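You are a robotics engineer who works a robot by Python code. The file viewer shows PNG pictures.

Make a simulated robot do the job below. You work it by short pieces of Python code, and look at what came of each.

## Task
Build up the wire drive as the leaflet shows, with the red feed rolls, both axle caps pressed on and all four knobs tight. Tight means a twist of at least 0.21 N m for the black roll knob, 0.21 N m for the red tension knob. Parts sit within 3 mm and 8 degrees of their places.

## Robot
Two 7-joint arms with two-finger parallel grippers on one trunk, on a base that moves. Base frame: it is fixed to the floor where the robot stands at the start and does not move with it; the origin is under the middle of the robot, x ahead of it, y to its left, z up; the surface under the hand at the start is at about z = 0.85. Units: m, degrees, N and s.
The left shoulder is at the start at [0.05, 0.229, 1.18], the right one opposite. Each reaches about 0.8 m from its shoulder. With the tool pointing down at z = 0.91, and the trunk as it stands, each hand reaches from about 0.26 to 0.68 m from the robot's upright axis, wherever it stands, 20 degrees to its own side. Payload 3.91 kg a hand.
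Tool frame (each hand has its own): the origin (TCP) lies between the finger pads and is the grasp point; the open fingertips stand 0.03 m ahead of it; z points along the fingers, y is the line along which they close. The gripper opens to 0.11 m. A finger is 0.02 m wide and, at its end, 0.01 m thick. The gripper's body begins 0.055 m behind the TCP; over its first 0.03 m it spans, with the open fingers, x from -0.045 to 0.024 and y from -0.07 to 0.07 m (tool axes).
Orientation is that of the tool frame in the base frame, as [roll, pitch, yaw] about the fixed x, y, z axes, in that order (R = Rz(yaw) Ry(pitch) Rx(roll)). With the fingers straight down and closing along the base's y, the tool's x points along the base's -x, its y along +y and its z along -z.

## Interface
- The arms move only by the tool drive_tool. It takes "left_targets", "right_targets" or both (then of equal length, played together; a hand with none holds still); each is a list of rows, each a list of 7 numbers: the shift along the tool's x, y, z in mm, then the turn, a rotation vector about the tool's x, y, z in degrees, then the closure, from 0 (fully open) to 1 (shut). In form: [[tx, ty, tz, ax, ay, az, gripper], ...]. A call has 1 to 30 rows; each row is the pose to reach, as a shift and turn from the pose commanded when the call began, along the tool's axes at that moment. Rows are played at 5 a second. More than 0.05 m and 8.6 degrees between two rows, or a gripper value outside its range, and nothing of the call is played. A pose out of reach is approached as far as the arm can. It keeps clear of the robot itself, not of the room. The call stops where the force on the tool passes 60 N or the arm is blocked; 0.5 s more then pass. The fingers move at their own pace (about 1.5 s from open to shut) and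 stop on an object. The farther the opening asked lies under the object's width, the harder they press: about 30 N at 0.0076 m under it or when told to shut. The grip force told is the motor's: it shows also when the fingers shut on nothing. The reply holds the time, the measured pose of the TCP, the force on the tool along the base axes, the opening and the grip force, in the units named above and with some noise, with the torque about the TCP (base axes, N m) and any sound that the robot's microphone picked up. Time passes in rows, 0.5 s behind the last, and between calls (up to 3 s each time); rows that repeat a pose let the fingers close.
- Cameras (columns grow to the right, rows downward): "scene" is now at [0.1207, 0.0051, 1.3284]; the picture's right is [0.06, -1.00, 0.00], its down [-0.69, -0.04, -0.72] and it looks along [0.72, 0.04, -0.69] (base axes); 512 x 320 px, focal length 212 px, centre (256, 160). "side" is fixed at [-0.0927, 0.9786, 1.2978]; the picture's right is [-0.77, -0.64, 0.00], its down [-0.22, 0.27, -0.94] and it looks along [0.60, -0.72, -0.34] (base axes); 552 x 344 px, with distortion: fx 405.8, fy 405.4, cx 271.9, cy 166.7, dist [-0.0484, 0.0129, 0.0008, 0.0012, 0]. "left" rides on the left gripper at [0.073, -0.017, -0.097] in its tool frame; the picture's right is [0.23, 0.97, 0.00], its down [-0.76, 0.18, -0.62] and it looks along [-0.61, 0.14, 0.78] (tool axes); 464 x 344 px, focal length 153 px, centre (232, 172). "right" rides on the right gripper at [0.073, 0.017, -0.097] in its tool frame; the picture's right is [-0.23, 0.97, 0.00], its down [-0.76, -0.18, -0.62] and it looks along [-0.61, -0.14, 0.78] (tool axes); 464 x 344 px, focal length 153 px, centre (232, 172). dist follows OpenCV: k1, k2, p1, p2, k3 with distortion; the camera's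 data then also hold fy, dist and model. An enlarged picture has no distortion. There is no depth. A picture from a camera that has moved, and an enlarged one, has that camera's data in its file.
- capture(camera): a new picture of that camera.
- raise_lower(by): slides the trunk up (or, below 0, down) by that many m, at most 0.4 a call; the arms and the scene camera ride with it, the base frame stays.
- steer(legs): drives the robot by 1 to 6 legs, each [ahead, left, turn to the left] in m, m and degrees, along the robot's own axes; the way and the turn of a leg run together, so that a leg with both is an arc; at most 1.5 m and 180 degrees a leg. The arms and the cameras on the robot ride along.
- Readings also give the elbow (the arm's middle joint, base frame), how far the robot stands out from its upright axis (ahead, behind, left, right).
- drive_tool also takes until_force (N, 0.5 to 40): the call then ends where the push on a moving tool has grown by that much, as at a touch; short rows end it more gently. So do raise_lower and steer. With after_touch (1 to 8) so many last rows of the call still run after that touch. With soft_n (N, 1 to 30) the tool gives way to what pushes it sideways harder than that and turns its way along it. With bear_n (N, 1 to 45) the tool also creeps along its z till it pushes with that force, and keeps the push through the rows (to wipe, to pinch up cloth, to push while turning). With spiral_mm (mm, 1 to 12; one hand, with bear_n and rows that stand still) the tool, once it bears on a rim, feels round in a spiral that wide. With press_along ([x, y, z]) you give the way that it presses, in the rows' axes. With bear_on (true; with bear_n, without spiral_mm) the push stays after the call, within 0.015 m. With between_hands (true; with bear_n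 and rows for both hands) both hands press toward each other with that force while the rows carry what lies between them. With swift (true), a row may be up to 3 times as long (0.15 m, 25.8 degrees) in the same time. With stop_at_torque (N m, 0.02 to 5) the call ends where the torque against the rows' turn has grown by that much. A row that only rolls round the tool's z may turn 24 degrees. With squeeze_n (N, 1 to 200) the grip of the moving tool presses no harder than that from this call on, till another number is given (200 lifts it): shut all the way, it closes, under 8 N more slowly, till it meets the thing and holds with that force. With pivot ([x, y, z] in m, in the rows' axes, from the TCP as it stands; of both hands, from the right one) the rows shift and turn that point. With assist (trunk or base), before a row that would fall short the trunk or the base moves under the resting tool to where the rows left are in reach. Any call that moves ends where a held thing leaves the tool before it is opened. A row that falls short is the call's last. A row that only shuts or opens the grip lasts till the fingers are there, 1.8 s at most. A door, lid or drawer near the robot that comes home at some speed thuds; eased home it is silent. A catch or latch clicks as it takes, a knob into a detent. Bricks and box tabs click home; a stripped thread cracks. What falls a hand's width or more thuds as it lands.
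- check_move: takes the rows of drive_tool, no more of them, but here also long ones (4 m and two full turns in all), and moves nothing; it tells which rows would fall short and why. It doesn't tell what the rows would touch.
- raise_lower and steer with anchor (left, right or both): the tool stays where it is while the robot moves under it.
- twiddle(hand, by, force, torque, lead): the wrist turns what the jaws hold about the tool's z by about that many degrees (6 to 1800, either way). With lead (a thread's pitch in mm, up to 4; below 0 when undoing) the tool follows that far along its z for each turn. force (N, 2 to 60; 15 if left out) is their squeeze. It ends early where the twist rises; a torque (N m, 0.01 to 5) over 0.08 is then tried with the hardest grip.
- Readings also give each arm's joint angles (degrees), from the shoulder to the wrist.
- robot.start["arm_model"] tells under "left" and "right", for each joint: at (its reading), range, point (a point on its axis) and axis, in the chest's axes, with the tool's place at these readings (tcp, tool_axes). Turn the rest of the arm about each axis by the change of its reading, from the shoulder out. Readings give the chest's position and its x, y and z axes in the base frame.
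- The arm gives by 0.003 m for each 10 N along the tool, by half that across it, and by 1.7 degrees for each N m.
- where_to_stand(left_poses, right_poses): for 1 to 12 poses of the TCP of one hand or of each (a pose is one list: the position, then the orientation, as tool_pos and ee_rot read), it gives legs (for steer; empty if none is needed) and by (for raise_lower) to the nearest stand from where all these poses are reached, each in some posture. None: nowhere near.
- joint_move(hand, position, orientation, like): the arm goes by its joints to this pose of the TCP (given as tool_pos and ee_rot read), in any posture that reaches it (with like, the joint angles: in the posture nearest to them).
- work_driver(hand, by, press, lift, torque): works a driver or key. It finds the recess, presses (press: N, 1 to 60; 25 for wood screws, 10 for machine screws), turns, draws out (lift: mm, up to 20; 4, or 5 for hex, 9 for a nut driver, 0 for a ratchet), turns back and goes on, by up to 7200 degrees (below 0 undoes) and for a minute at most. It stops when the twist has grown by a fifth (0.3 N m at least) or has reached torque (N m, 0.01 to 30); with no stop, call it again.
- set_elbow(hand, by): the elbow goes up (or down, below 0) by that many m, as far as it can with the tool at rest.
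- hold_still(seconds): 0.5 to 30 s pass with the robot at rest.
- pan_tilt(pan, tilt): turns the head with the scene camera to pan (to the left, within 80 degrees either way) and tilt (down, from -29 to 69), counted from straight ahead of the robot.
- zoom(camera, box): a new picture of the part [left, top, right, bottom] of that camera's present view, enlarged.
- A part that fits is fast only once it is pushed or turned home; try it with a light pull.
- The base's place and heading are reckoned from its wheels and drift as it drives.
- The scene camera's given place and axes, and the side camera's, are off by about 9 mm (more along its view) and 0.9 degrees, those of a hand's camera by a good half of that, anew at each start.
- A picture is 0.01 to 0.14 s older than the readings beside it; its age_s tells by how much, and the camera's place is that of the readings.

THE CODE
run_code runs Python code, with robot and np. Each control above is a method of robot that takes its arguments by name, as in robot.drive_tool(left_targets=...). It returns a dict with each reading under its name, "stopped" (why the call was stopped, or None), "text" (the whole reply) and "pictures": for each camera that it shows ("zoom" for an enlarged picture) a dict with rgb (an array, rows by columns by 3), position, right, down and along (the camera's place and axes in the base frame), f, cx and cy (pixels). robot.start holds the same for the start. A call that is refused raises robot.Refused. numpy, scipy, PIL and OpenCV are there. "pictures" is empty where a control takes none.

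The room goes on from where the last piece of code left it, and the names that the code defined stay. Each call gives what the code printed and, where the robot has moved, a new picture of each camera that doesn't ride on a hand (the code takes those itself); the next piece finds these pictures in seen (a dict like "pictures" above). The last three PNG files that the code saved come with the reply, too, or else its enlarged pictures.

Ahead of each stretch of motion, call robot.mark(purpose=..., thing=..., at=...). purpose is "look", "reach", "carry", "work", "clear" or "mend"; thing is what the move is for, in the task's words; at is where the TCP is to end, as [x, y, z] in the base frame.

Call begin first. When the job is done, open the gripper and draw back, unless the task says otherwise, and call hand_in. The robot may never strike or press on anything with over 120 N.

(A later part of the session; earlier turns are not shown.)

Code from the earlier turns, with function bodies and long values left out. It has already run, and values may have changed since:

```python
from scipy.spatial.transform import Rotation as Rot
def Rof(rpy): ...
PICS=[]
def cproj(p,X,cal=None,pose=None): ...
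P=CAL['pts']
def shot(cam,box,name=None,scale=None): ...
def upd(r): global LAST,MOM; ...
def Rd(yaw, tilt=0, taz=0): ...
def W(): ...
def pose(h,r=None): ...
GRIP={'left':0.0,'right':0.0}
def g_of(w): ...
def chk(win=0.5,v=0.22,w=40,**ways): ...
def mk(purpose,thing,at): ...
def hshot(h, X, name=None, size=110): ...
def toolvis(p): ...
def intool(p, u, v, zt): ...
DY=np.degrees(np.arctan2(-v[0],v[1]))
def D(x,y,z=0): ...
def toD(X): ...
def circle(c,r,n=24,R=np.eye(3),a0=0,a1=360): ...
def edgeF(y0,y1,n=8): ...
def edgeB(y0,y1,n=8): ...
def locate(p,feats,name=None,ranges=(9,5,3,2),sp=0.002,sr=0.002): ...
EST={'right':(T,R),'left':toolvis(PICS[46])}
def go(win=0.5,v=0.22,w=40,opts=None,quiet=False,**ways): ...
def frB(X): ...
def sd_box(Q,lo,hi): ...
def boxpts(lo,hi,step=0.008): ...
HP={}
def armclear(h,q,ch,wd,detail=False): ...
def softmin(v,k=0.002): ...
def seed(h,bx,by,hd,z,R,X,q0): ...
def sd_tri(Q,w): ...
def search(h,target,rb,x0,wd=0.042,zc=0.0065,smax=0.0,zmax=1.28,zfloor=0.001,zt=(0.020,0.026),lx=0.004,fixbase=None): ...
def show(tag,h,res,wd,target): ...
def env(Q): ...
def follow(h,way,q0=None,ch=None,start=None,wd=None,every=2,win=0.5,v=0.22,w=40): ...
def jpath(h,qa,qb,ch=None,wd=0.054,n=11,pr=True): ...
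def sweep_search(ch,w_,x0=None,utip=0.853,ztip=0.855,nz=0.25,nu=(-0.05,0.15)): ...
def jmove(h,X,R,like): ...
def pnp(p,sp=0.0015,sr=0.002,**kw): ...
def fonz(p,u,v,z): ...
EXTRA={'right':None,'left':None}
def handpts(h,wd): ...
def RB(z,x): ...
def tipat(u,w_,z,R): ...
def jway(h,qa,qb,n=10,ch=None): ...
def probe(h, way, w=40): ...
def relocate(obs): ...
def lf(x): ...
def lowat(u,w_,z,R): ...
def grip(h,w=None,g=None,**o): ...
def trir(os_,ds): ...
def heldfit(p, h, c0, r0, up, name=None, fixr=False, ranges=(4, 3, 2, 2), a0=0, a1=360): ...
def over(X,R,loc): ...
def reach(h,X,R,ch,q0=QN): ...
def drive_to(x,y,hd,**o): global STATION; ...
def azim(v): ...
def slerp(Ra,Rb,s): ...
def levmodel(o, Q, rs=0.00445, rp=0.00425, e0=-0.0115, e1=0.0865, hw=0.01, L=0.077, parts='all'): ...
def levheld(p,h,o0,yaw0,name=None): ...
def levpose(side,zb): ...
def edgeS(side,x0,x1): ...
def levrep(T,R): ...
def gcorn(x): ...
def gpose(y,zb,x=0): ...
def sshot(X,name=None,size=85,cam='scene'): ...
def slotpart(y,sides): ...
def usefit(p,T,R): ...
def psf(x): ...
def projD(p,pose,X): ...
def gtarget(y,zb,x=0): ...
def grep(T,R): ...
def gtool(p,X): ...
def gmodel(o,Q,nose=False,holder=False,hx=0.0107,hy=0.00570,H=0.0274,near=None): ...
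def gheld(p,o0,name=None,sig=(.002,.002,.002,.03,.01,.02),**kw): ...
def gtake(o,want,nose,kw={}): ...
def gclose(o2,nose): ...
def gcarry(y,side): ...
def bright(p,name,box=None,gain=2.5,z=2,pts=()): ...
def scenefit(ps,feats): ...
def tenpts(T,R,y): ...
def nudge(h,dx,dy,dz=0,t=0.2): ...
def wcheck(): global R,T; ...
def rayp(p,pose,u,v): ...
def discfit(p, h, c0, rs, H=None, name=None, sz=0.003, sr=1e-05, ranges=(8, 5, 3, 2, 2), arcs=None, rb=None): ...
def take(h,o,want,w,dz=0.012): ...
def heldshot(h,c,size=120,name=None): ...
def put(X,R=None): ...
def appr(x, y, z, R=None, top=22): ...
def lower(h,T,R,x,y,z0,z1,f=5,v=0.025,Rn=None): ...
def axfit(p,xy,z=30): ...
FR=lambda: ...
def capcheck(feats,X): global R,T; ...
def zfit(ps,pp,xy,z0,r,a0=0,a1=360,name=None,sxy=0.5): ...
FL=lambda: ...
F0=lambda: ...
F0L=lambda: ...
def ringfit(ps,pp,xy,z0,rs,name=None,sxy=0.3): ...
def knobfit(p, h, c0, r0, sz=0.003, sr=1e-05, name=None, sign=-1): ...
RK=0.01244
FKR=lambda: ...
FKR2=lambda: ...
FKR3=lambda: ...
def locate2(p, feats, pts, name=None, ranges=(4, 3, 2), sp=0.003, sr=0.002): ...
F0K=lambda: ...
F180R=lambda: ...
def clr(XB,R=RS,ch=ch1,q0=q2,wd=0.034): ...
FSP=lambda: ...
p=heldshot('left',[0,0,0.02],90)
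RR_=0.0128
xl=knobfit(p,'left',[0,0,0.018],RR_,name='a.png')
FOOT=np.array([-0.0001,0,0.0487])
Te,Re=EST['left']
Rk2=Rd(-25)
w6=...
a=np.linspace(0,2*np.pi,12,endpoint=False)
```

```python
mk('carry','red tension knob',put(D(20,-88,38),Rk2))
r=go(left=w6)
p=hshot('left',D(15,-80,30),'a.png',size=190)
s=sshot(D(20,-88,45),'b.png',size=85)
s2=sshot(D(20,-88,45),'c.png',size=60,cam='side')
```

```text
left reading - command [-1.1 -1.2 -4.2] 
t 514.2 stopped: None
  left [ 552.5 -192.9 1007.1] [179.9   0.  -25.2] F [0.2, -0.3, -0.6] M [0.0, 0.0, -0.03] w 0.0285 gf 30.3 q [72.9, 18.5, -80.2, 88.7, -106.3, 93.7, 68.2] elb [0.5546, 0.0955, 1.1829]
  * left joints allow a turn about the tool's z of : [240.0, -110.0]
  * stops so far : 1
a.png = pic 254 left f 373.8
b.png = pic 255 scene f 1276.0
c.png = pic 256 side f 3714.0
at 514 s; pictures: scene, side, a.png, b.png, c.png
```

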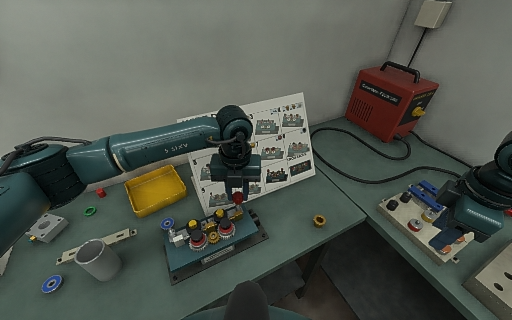

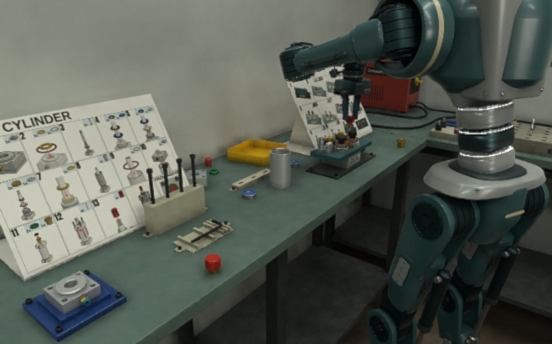

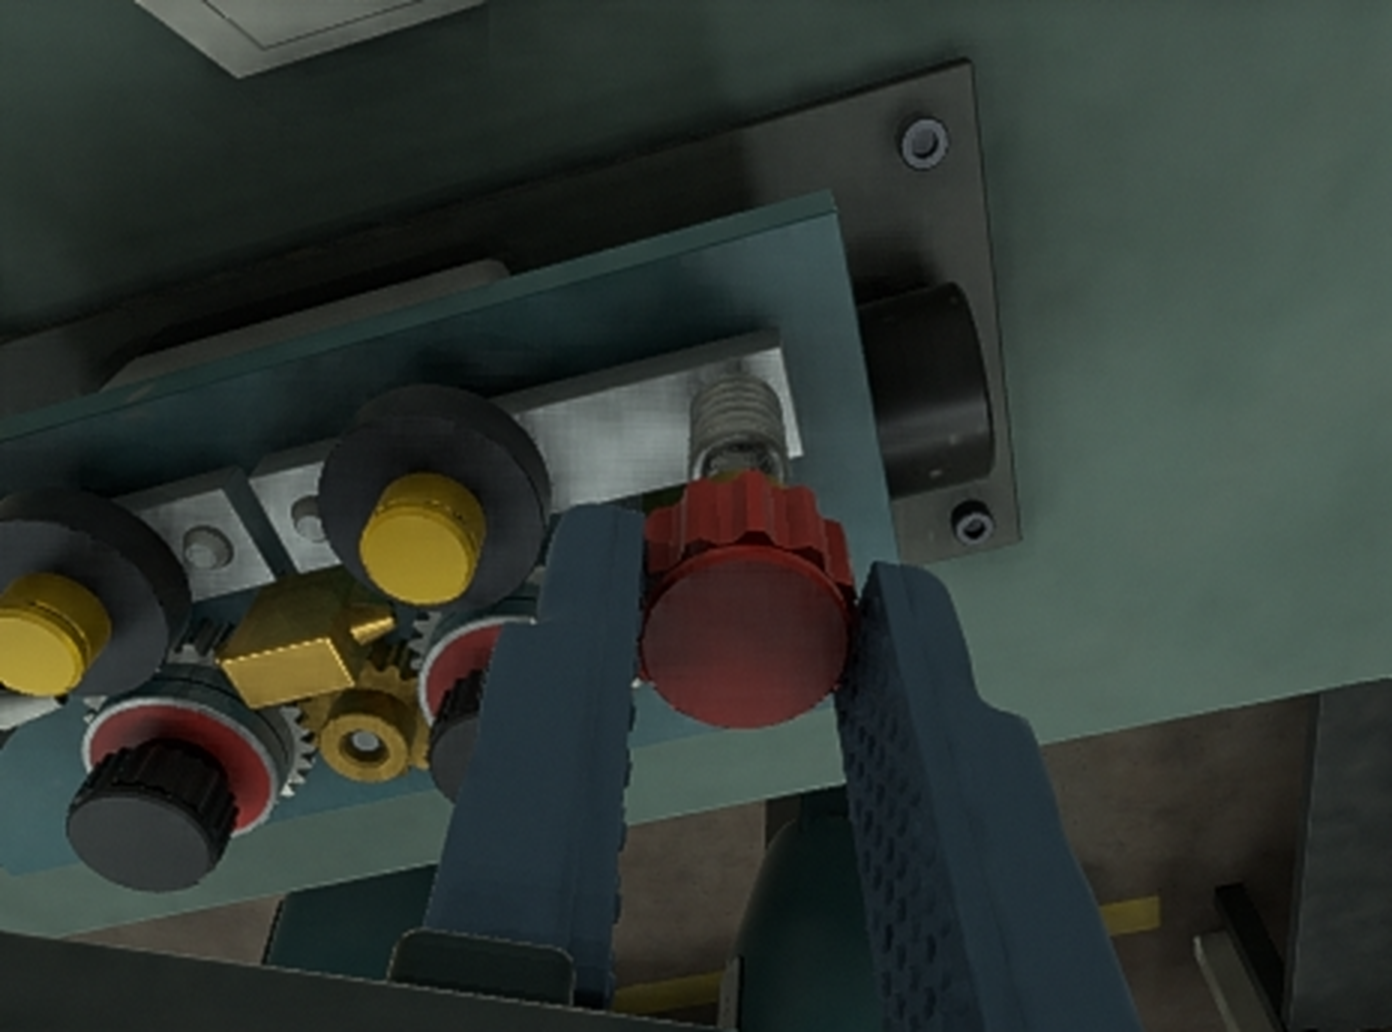

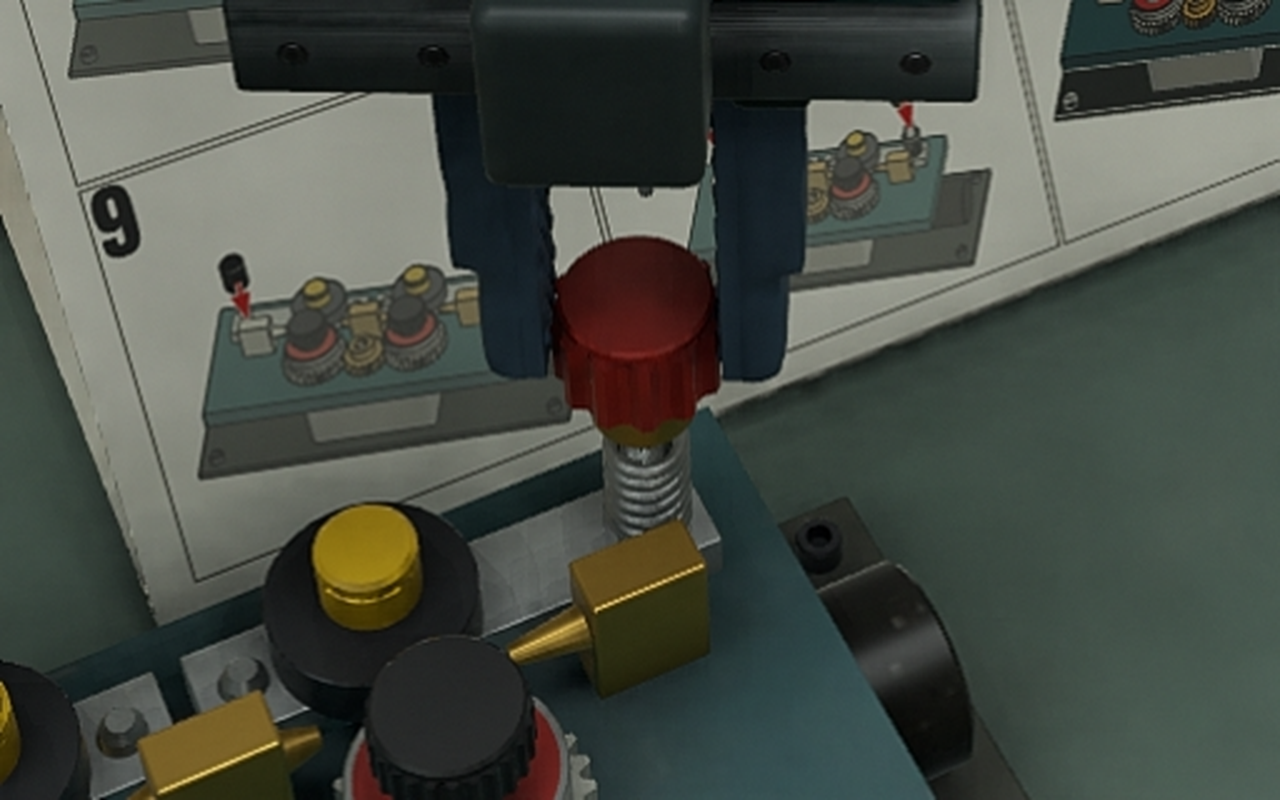

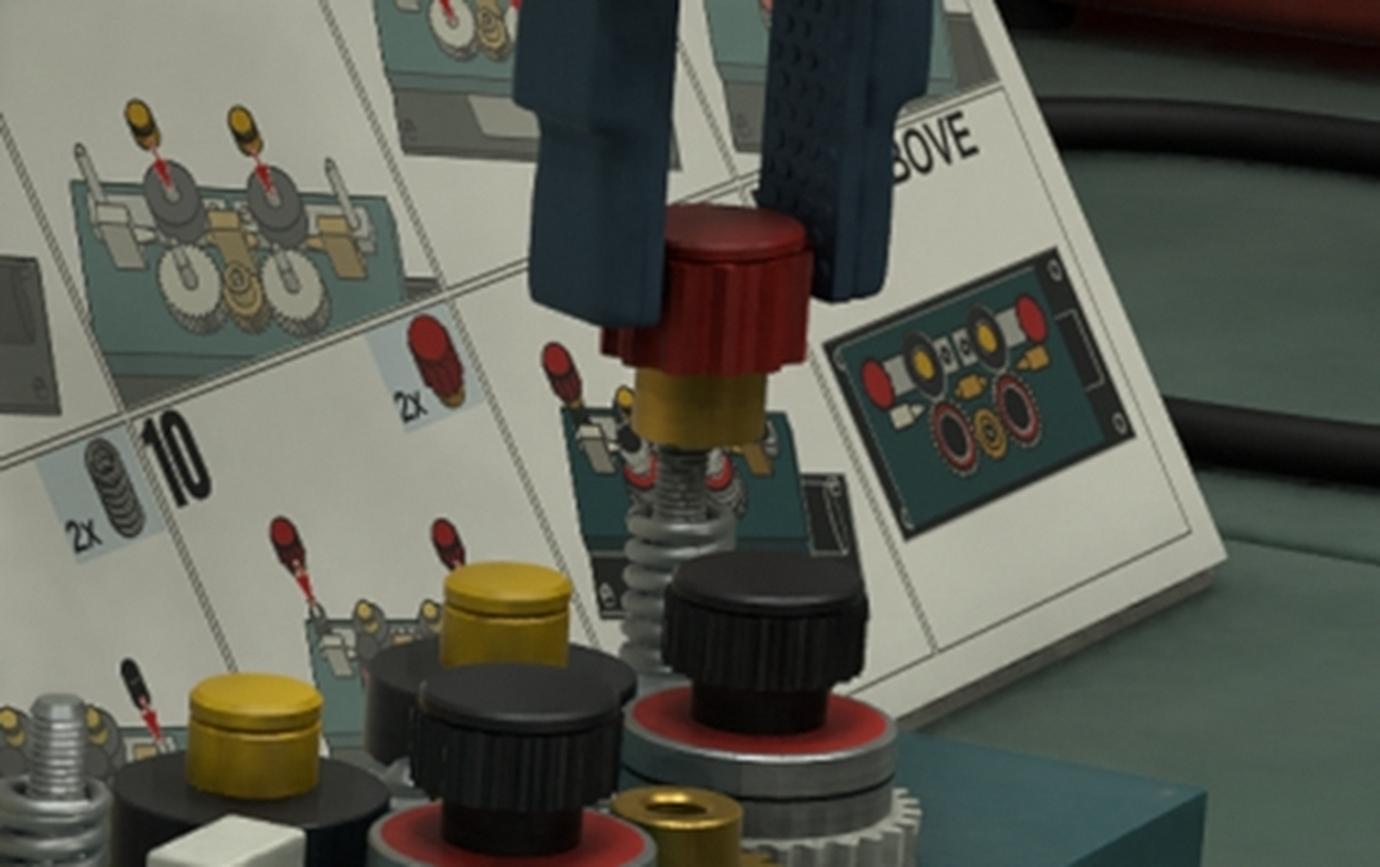

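```python
FRK=lambda:['pin','pvL',edgeB(-108,20),edgeS(-1,-10,42),edgeF(55,90),edgeF(-10,15),circle(D(-20,36,21.9),0.01721,10,Rof([0,0,DY]),-100,60)]
T,R=locate2(p,FRK(),[(P['pin'],(366,741)),(P['pBR'],(835,209)),(P['pvL'],(203,553))],name='a.png')
print(toD(T+R@FOOT), Rot.from_matrix(R).as_euler('xyz',degrees=True))
xl=knobfit(p,'left',xl[:3],RR_)
```

```text
a.png = pic 254
locate: shift [-0.77 -0.33  1.51] rot [-0.  0. -0.] (66, 76, 0.3)
[ 18.3367 -87.98    46.8962] [179.9603   0.1236 -25.1614]
knob [ 3.48 -0.91 15.36 12.8 ] 47 0.37
at 514 s; pictures: a.png
```

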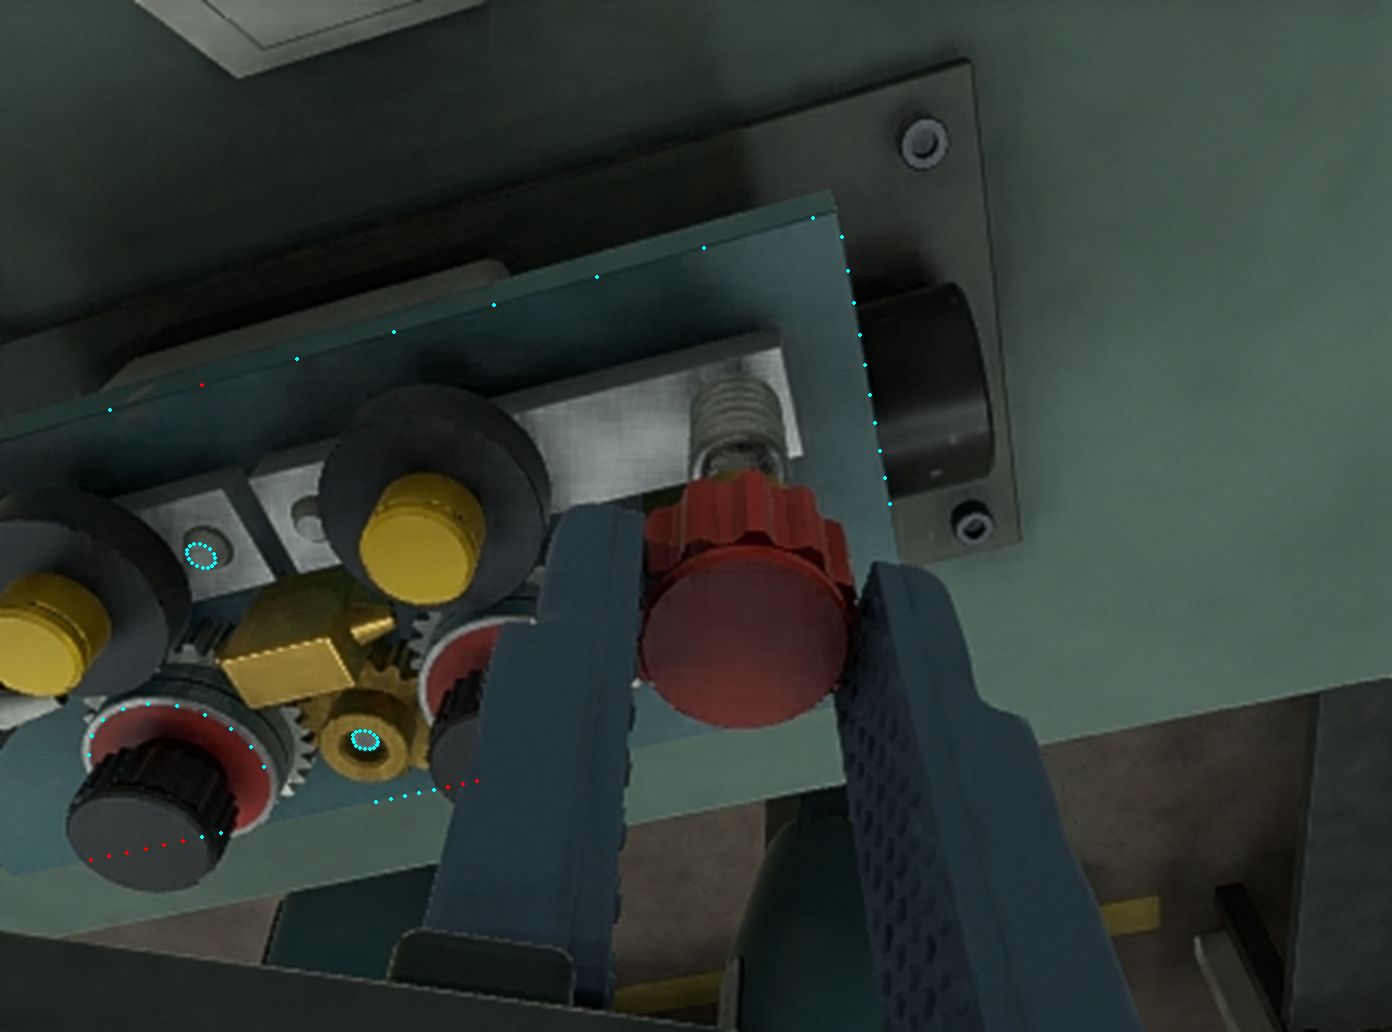

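```python
p2=shot('left',PICS[253]['box'],'a.png')
x2=knobfit(p2,'left',[0,0,0.0184],RR_)
s3=sshot(D(20,-88,55),'c.png',size=40,cam='side')
for z in (10,20,33,46,58,76): print(z,(cproj(s3,D(20,-88,z))*s3['scale']).round(1),(cproj(s,D(20,-88,z))*s['scale']).round(1))
print('px/mm side',np.linalg.norm(cproj(s3,D(20,-88,46)+[-0.000876,-0.000483,0])-cproj(s3,D(20,-88,46)))*s3['scale'])
pp=scenefit(s,['pvL','pvR',edgeB(-108,-95),edgeB(-75,-58),edgeB(-10,15),edgeS(-1,-30,42),circle(D(20,-36,35.4),0.0083,16,Rof([0,0,DY]))])
for z in (33,46,58,76): print(z,(cproj(s,D(20,-88,z),pose=pp)*s['scale']).round(1))
```

```text
a.png = pic 257 left f 789.1
knob [-0.6   0.18 19.61 12.8 ] 35 0.23
c.png = pic 258 side f 5575.0
10 [651.  890.2] [647.4 517. ]
20 [657.9 791.2] [645.5 484.6]
33 [667.  661.8] [642.9 441.3]
46 [676.2 531.5] [640.2 396.7]
58 [684.7 410.5] [637.6 354.4]
76 [697.6 227.5] [633.7 288.5]
px/mm side 10.514223394099698
scene fit (73, 82, 0.29)
33 [642.2 443.1]
46 [639.5 398.6]
58 [637.  356.3]
76 [633.  290.4]
at 514 s; pictures: a.png, c.png
```

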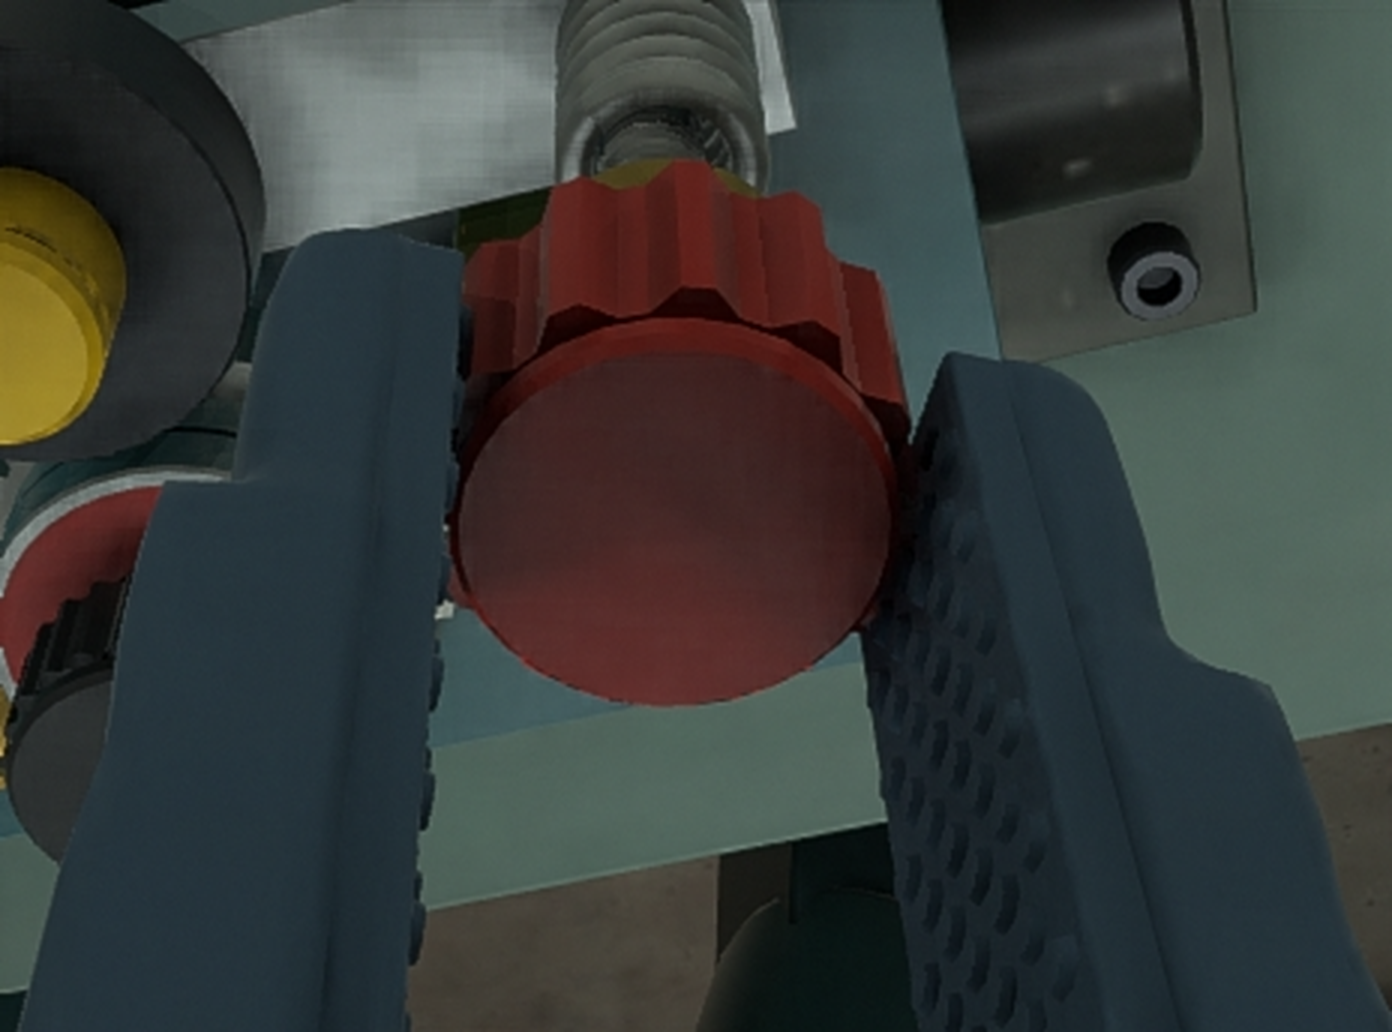

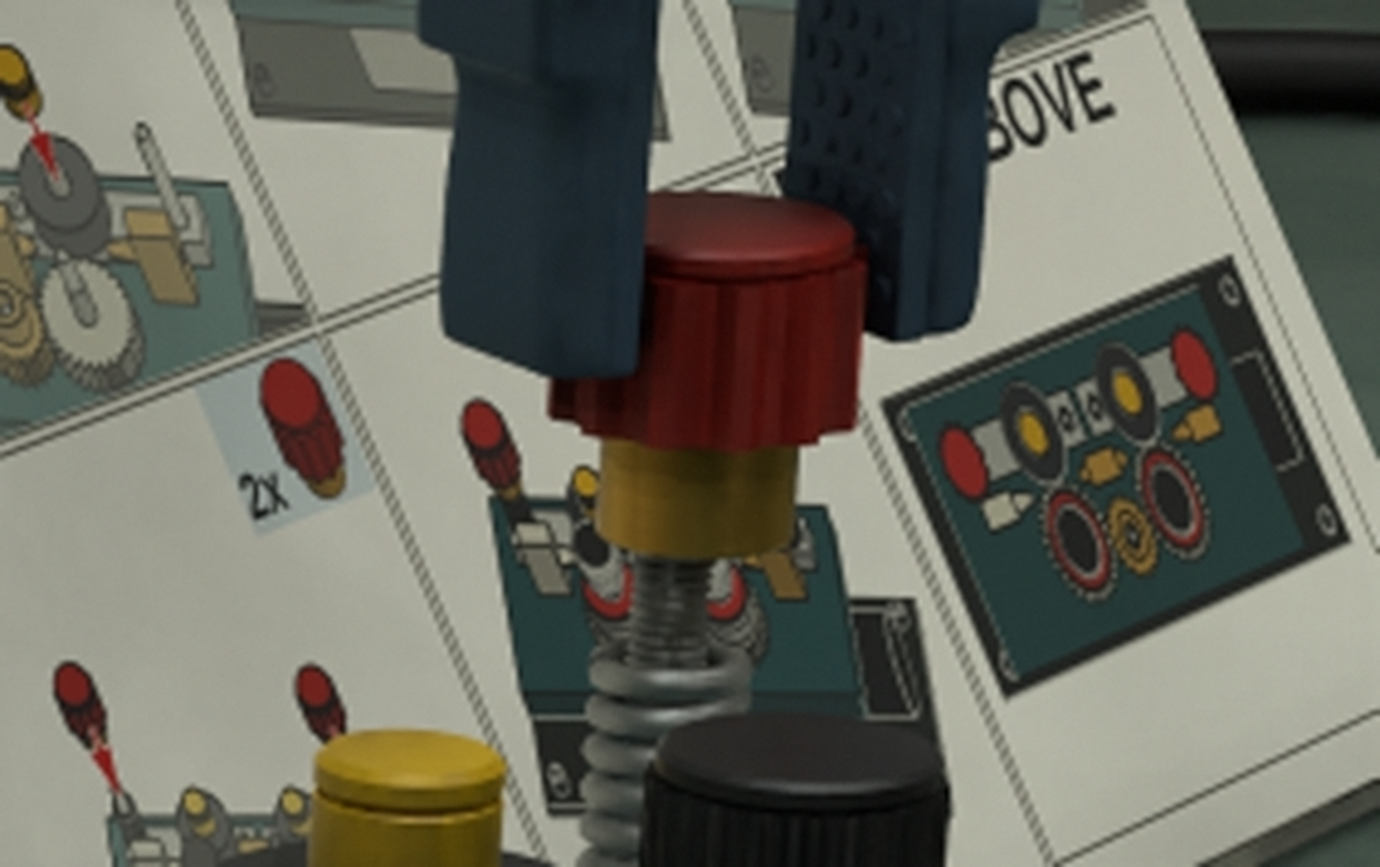

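```python
FOOT=np.array([-0.0005,0.0001,0.0492])
print(toD(T+R@FOOT))
EST['left']=(T,R); z0=toD(T+R@FOOT)[2]
r=go(win=0.0001,opts=dict(until_force=4),left=[dict(p=put(D(19.9,-88,z0),R),t=0.399),dict(p=put(D(19.9,-88,33),R),v=0.012)])
p=hshot('left',D(15,-80,30),'a.png',size=190)
T,R=locate(p,FRK(),ranges=(5,3,2))
print(toD(T+R@FOOT), Rot.from_matrix(R).as_euler('xyz',degrees=True))
s3=sshot(D(20,-88,55),'c.png',size=40,cam='side')
```

```text
[ 17.9345 -87.8842  46.3972]
left reading - command [-0.5  1.6  5.9] (took the reading)
t 516.2 stopped: stopped in row 8 (left hand): the force on the tool changed by as much as was asked; the commanded pose now lies on the row's line, as far along as the tool got
  left [ 554.3 -191.7 1000.7] [179.8   0.  -25.2] F [-0.7, -3.5, 0.2] M [-0.04, -0.03, -0.02] w 0.0285 gf 29.7 q [72.3, 18.6, -80.6, 88.2, -106.8, 92.9, 67.6] elb [0.555, 0.0975, 1.1811]
  * left joints allow a turn about the tool's z of : [240.0, -110.0]
  * stops so far : 1
  * stopped in row 8 (left hand) : the force on the tool changed by as much as was asked; the commanded pose now lies on the row's line, as far along as the tool got
a.png = pic 259 left f 373.7
locate: shift [-0.82 -1.28  1.08] rot [-0.01  0.01 -0.03] (66, 76, 0.25)
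[ 19.7765 -87.9167  38.9588] [179.9253   0.1078 -25.2095]
c.png = pic 260 side f 5575.0
at 516 s; pictures: scene, side, a.png, c.png
```

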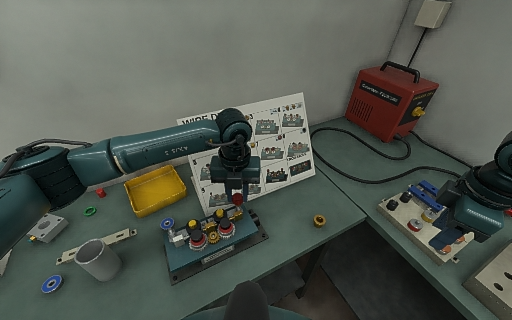

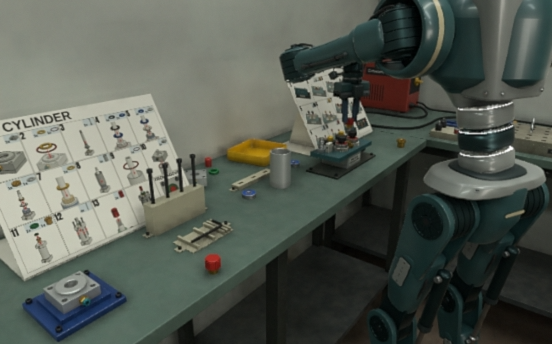

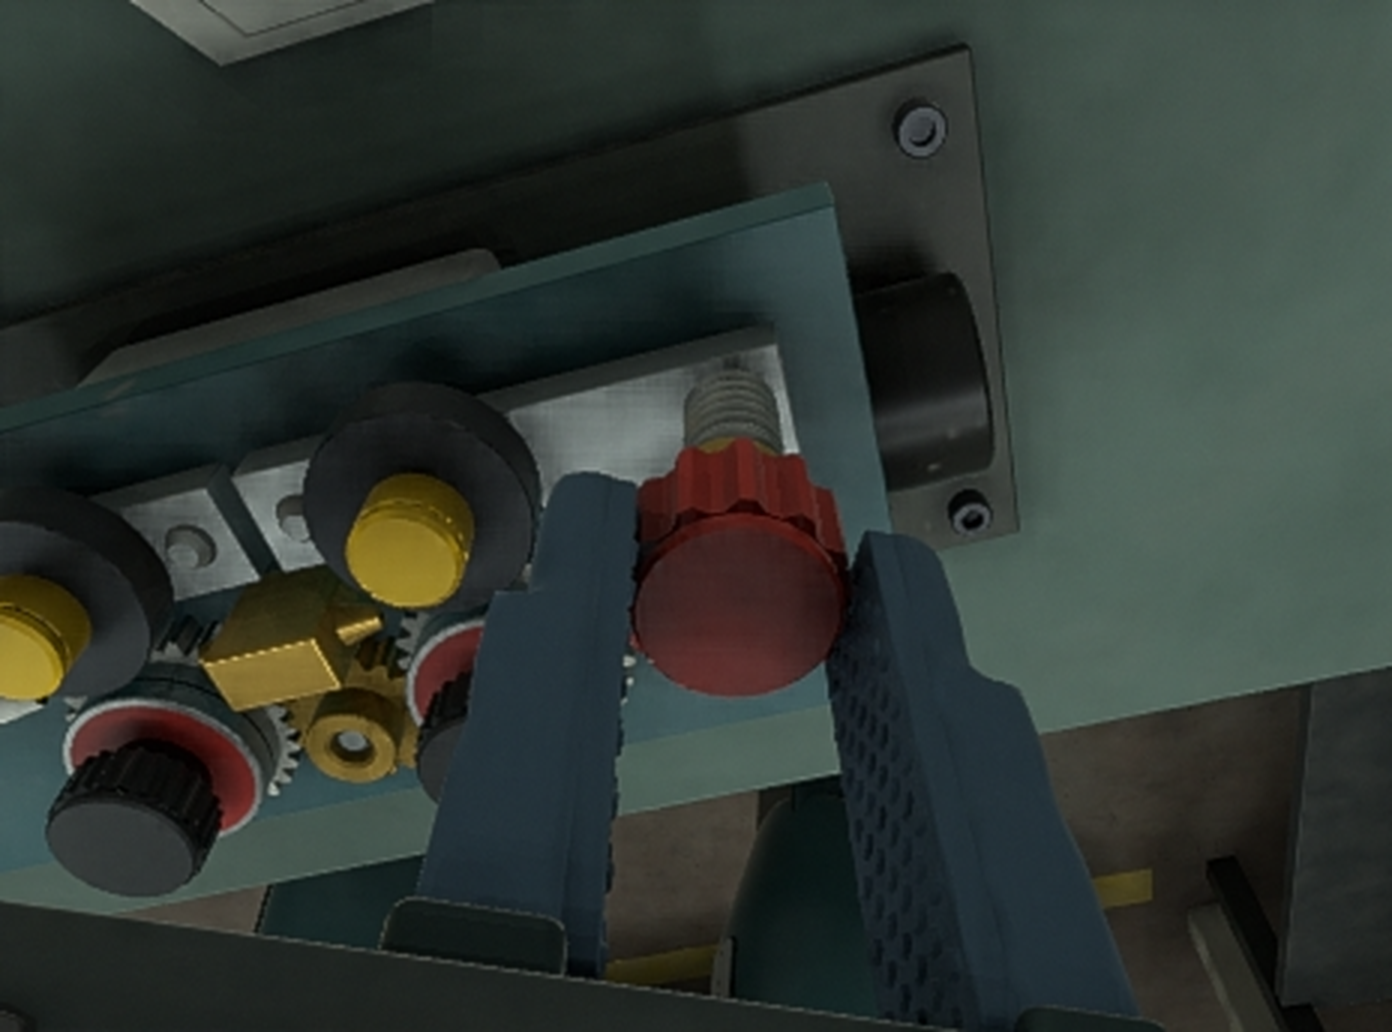

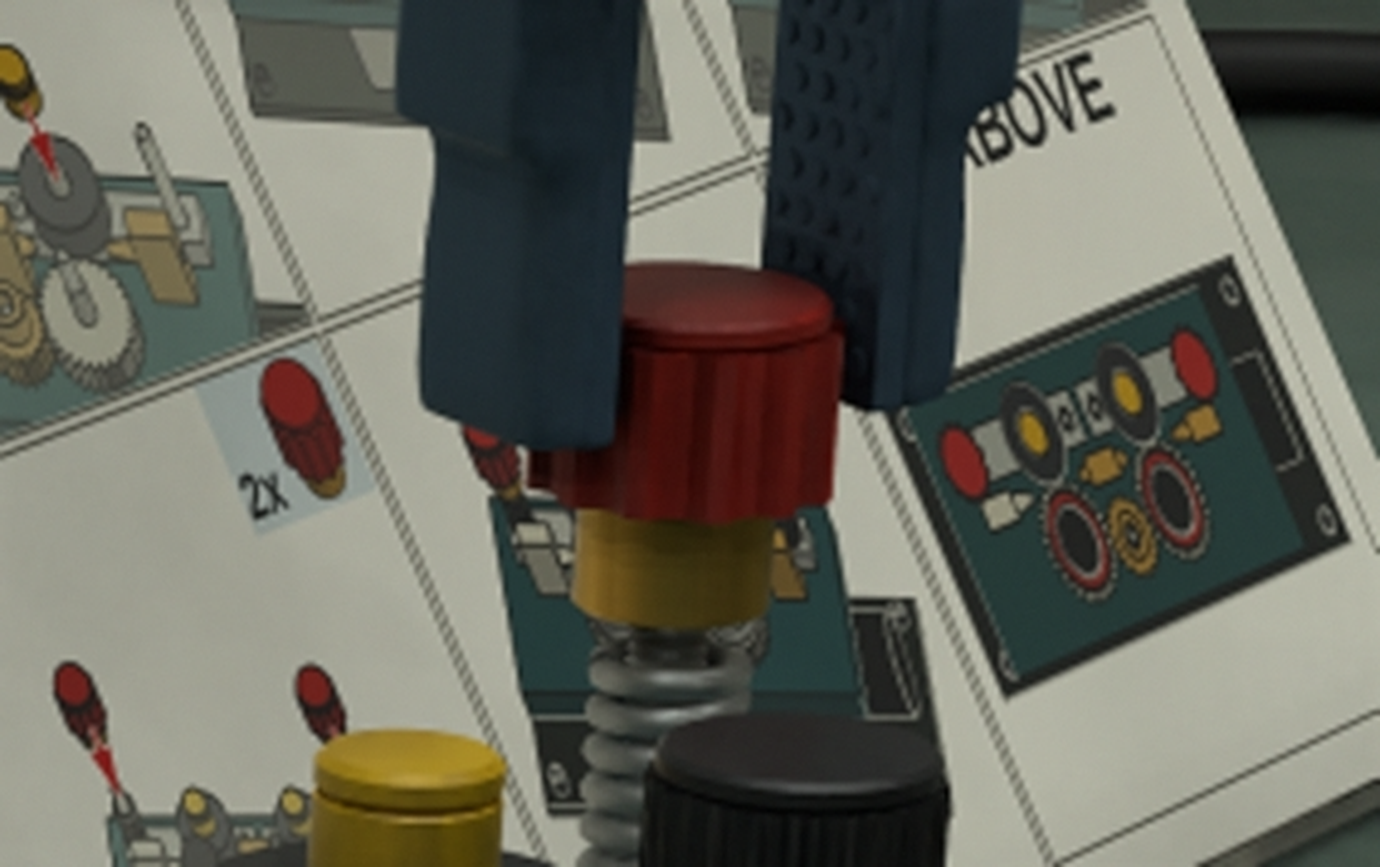

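```python
mk('work','red tension knob',put(D(20,-88,34),R))
def tw(h,by):
    r=upd(robot.twiddle(hand=h,by=by,force=15,torque=0.3,lead=1.25))
    print('\n'.join(l for l in r['text'].split('\n') if l.startswith((h,'clock','fingers','strokes','stop')) or not l.startswith(('left','right','trunk','robot','stands','chest','head'))))
    EST[h]=pose(h); GRIP[h]=g_of(r[h+'_grip_width']); return r
r=tw('left',1620)
s3=sshot(D(20,-88,55),'c.png',size=40,cam='side')
s=sshot(D(20,-88,45),'b.png',size=85)
```

```text
clock: 575.5
left_tool_pos: [0.5514, -0.2069, 0.9971]
left_ee_rot: [-179.4, 0.4, 113.2]
left_wrist_force: [-0.4, 1.4, 0.0]
left_mean force: [-0.01, 0.09, -0.13]
left_torque: [-0.02, 0.05, 0.04]
left_grip_width: 0.0438
left_finger_force: 0.1
left_joint angles: [81.9, 19.3, -93.8, 88.1, -97.2, 82.6, -151.0]
left_elbow: [0.561, 0.095, 1.2252]
stops so far: 1
fingers rolled: 1120.0
strokes: 7
c.png = pic 261 side f 5575.0
b.png = pic 262 scene f 1276.0
at 576 s; pictures: scene, side, c.png, b.png
```

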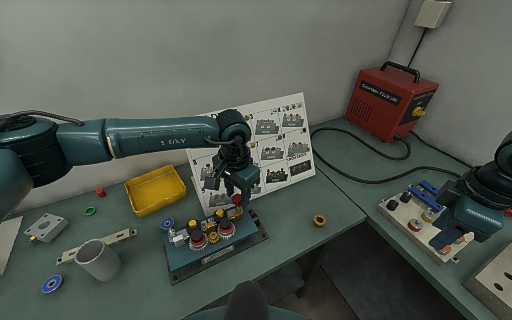

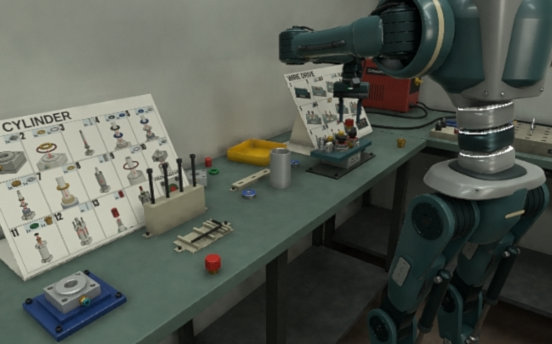

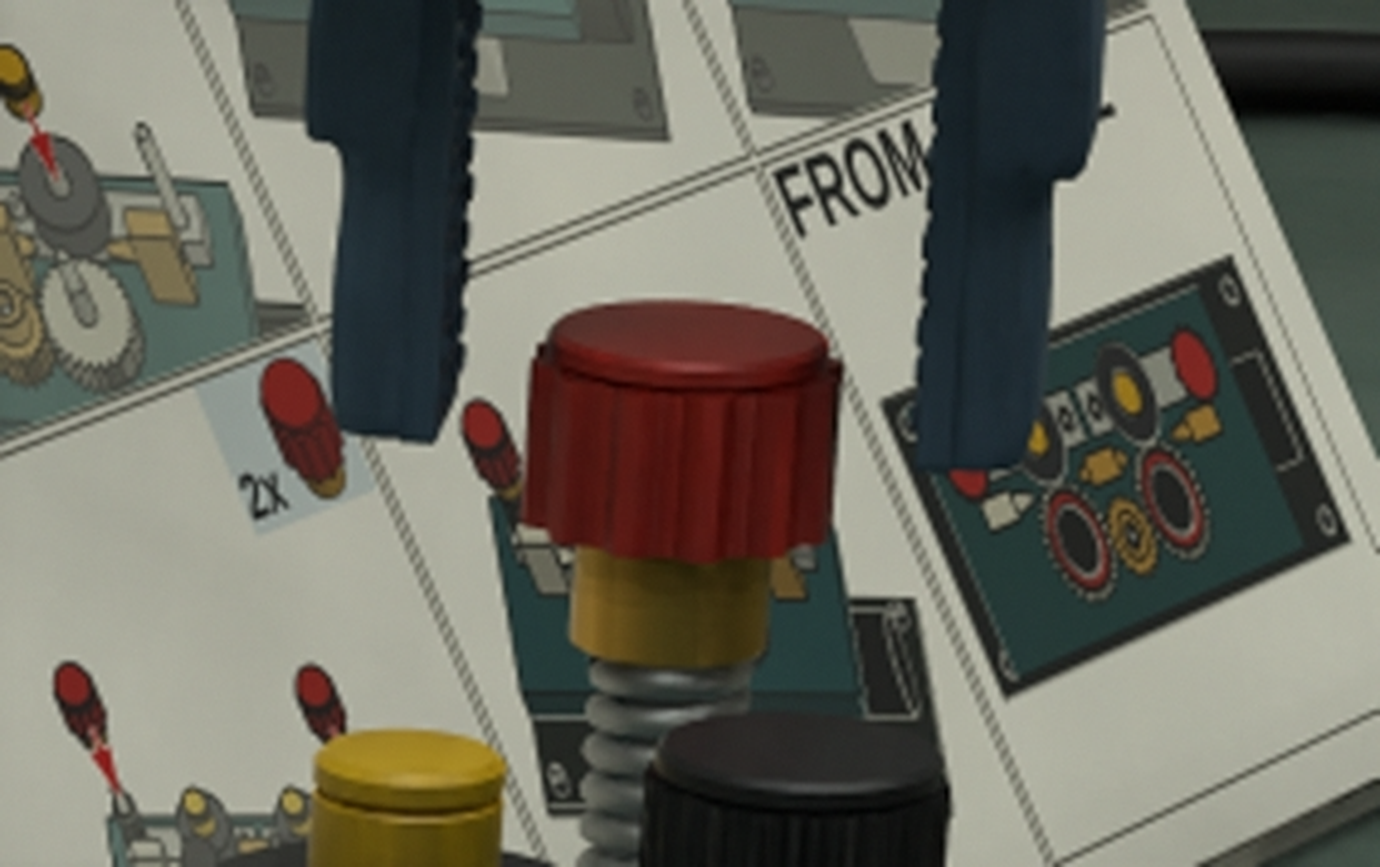

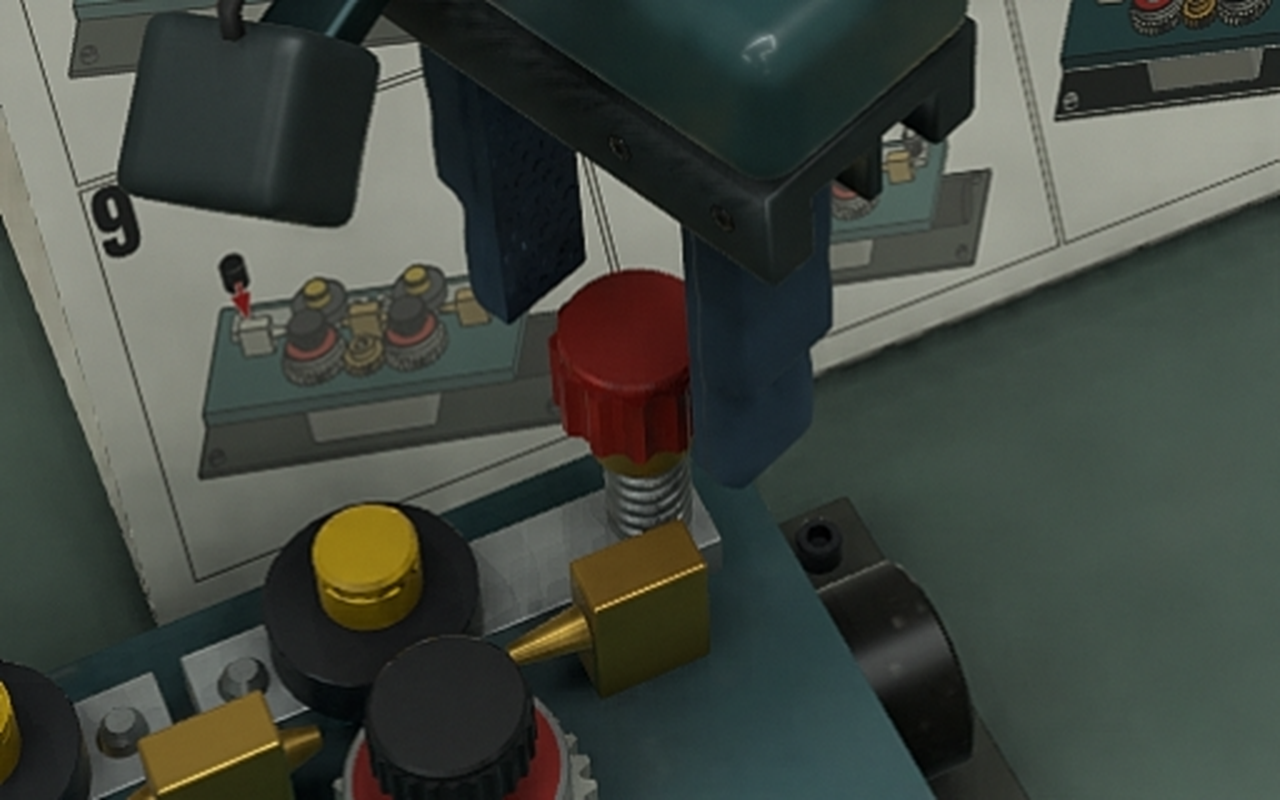

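```python
r=tw('left',1080)
s3=sshot(D(20,-88,55),'c.png',size=40,cam='side')
s=sshot(D(20,-88,45),'b.png',size=85)
```

```text
clock: 607.8
left_tool_pos: [0.5499, -0.2048, 0.9962]
left_ee_rot: [-179.4, -0.2, 146.5]
left_wrist_force: [-0.1, 0.3, 0.2]
left_mean force: [-0.06, -0.24, -0.08]
left_torque: [-0.01, 0.01, -0.03]
left_grip_width: 0.0436
left_finger_force: 0.0
left_joint angles: [80.7, 19.3, -92.4, 88.2, -98.2, 83.8, -117.9]
left_elbow: [0.56, 0.0933, 1.2185]
stops so far: 1
fingers rolled: 327.0
strokes: 4
stopped: the twist at the wrist rose to the torque asked for
c.png = pic 263 side f 5575.0
b.png = pic 264 scene f 1276.0
at 608 s; pictures: scene, side, c.png, b.png
```

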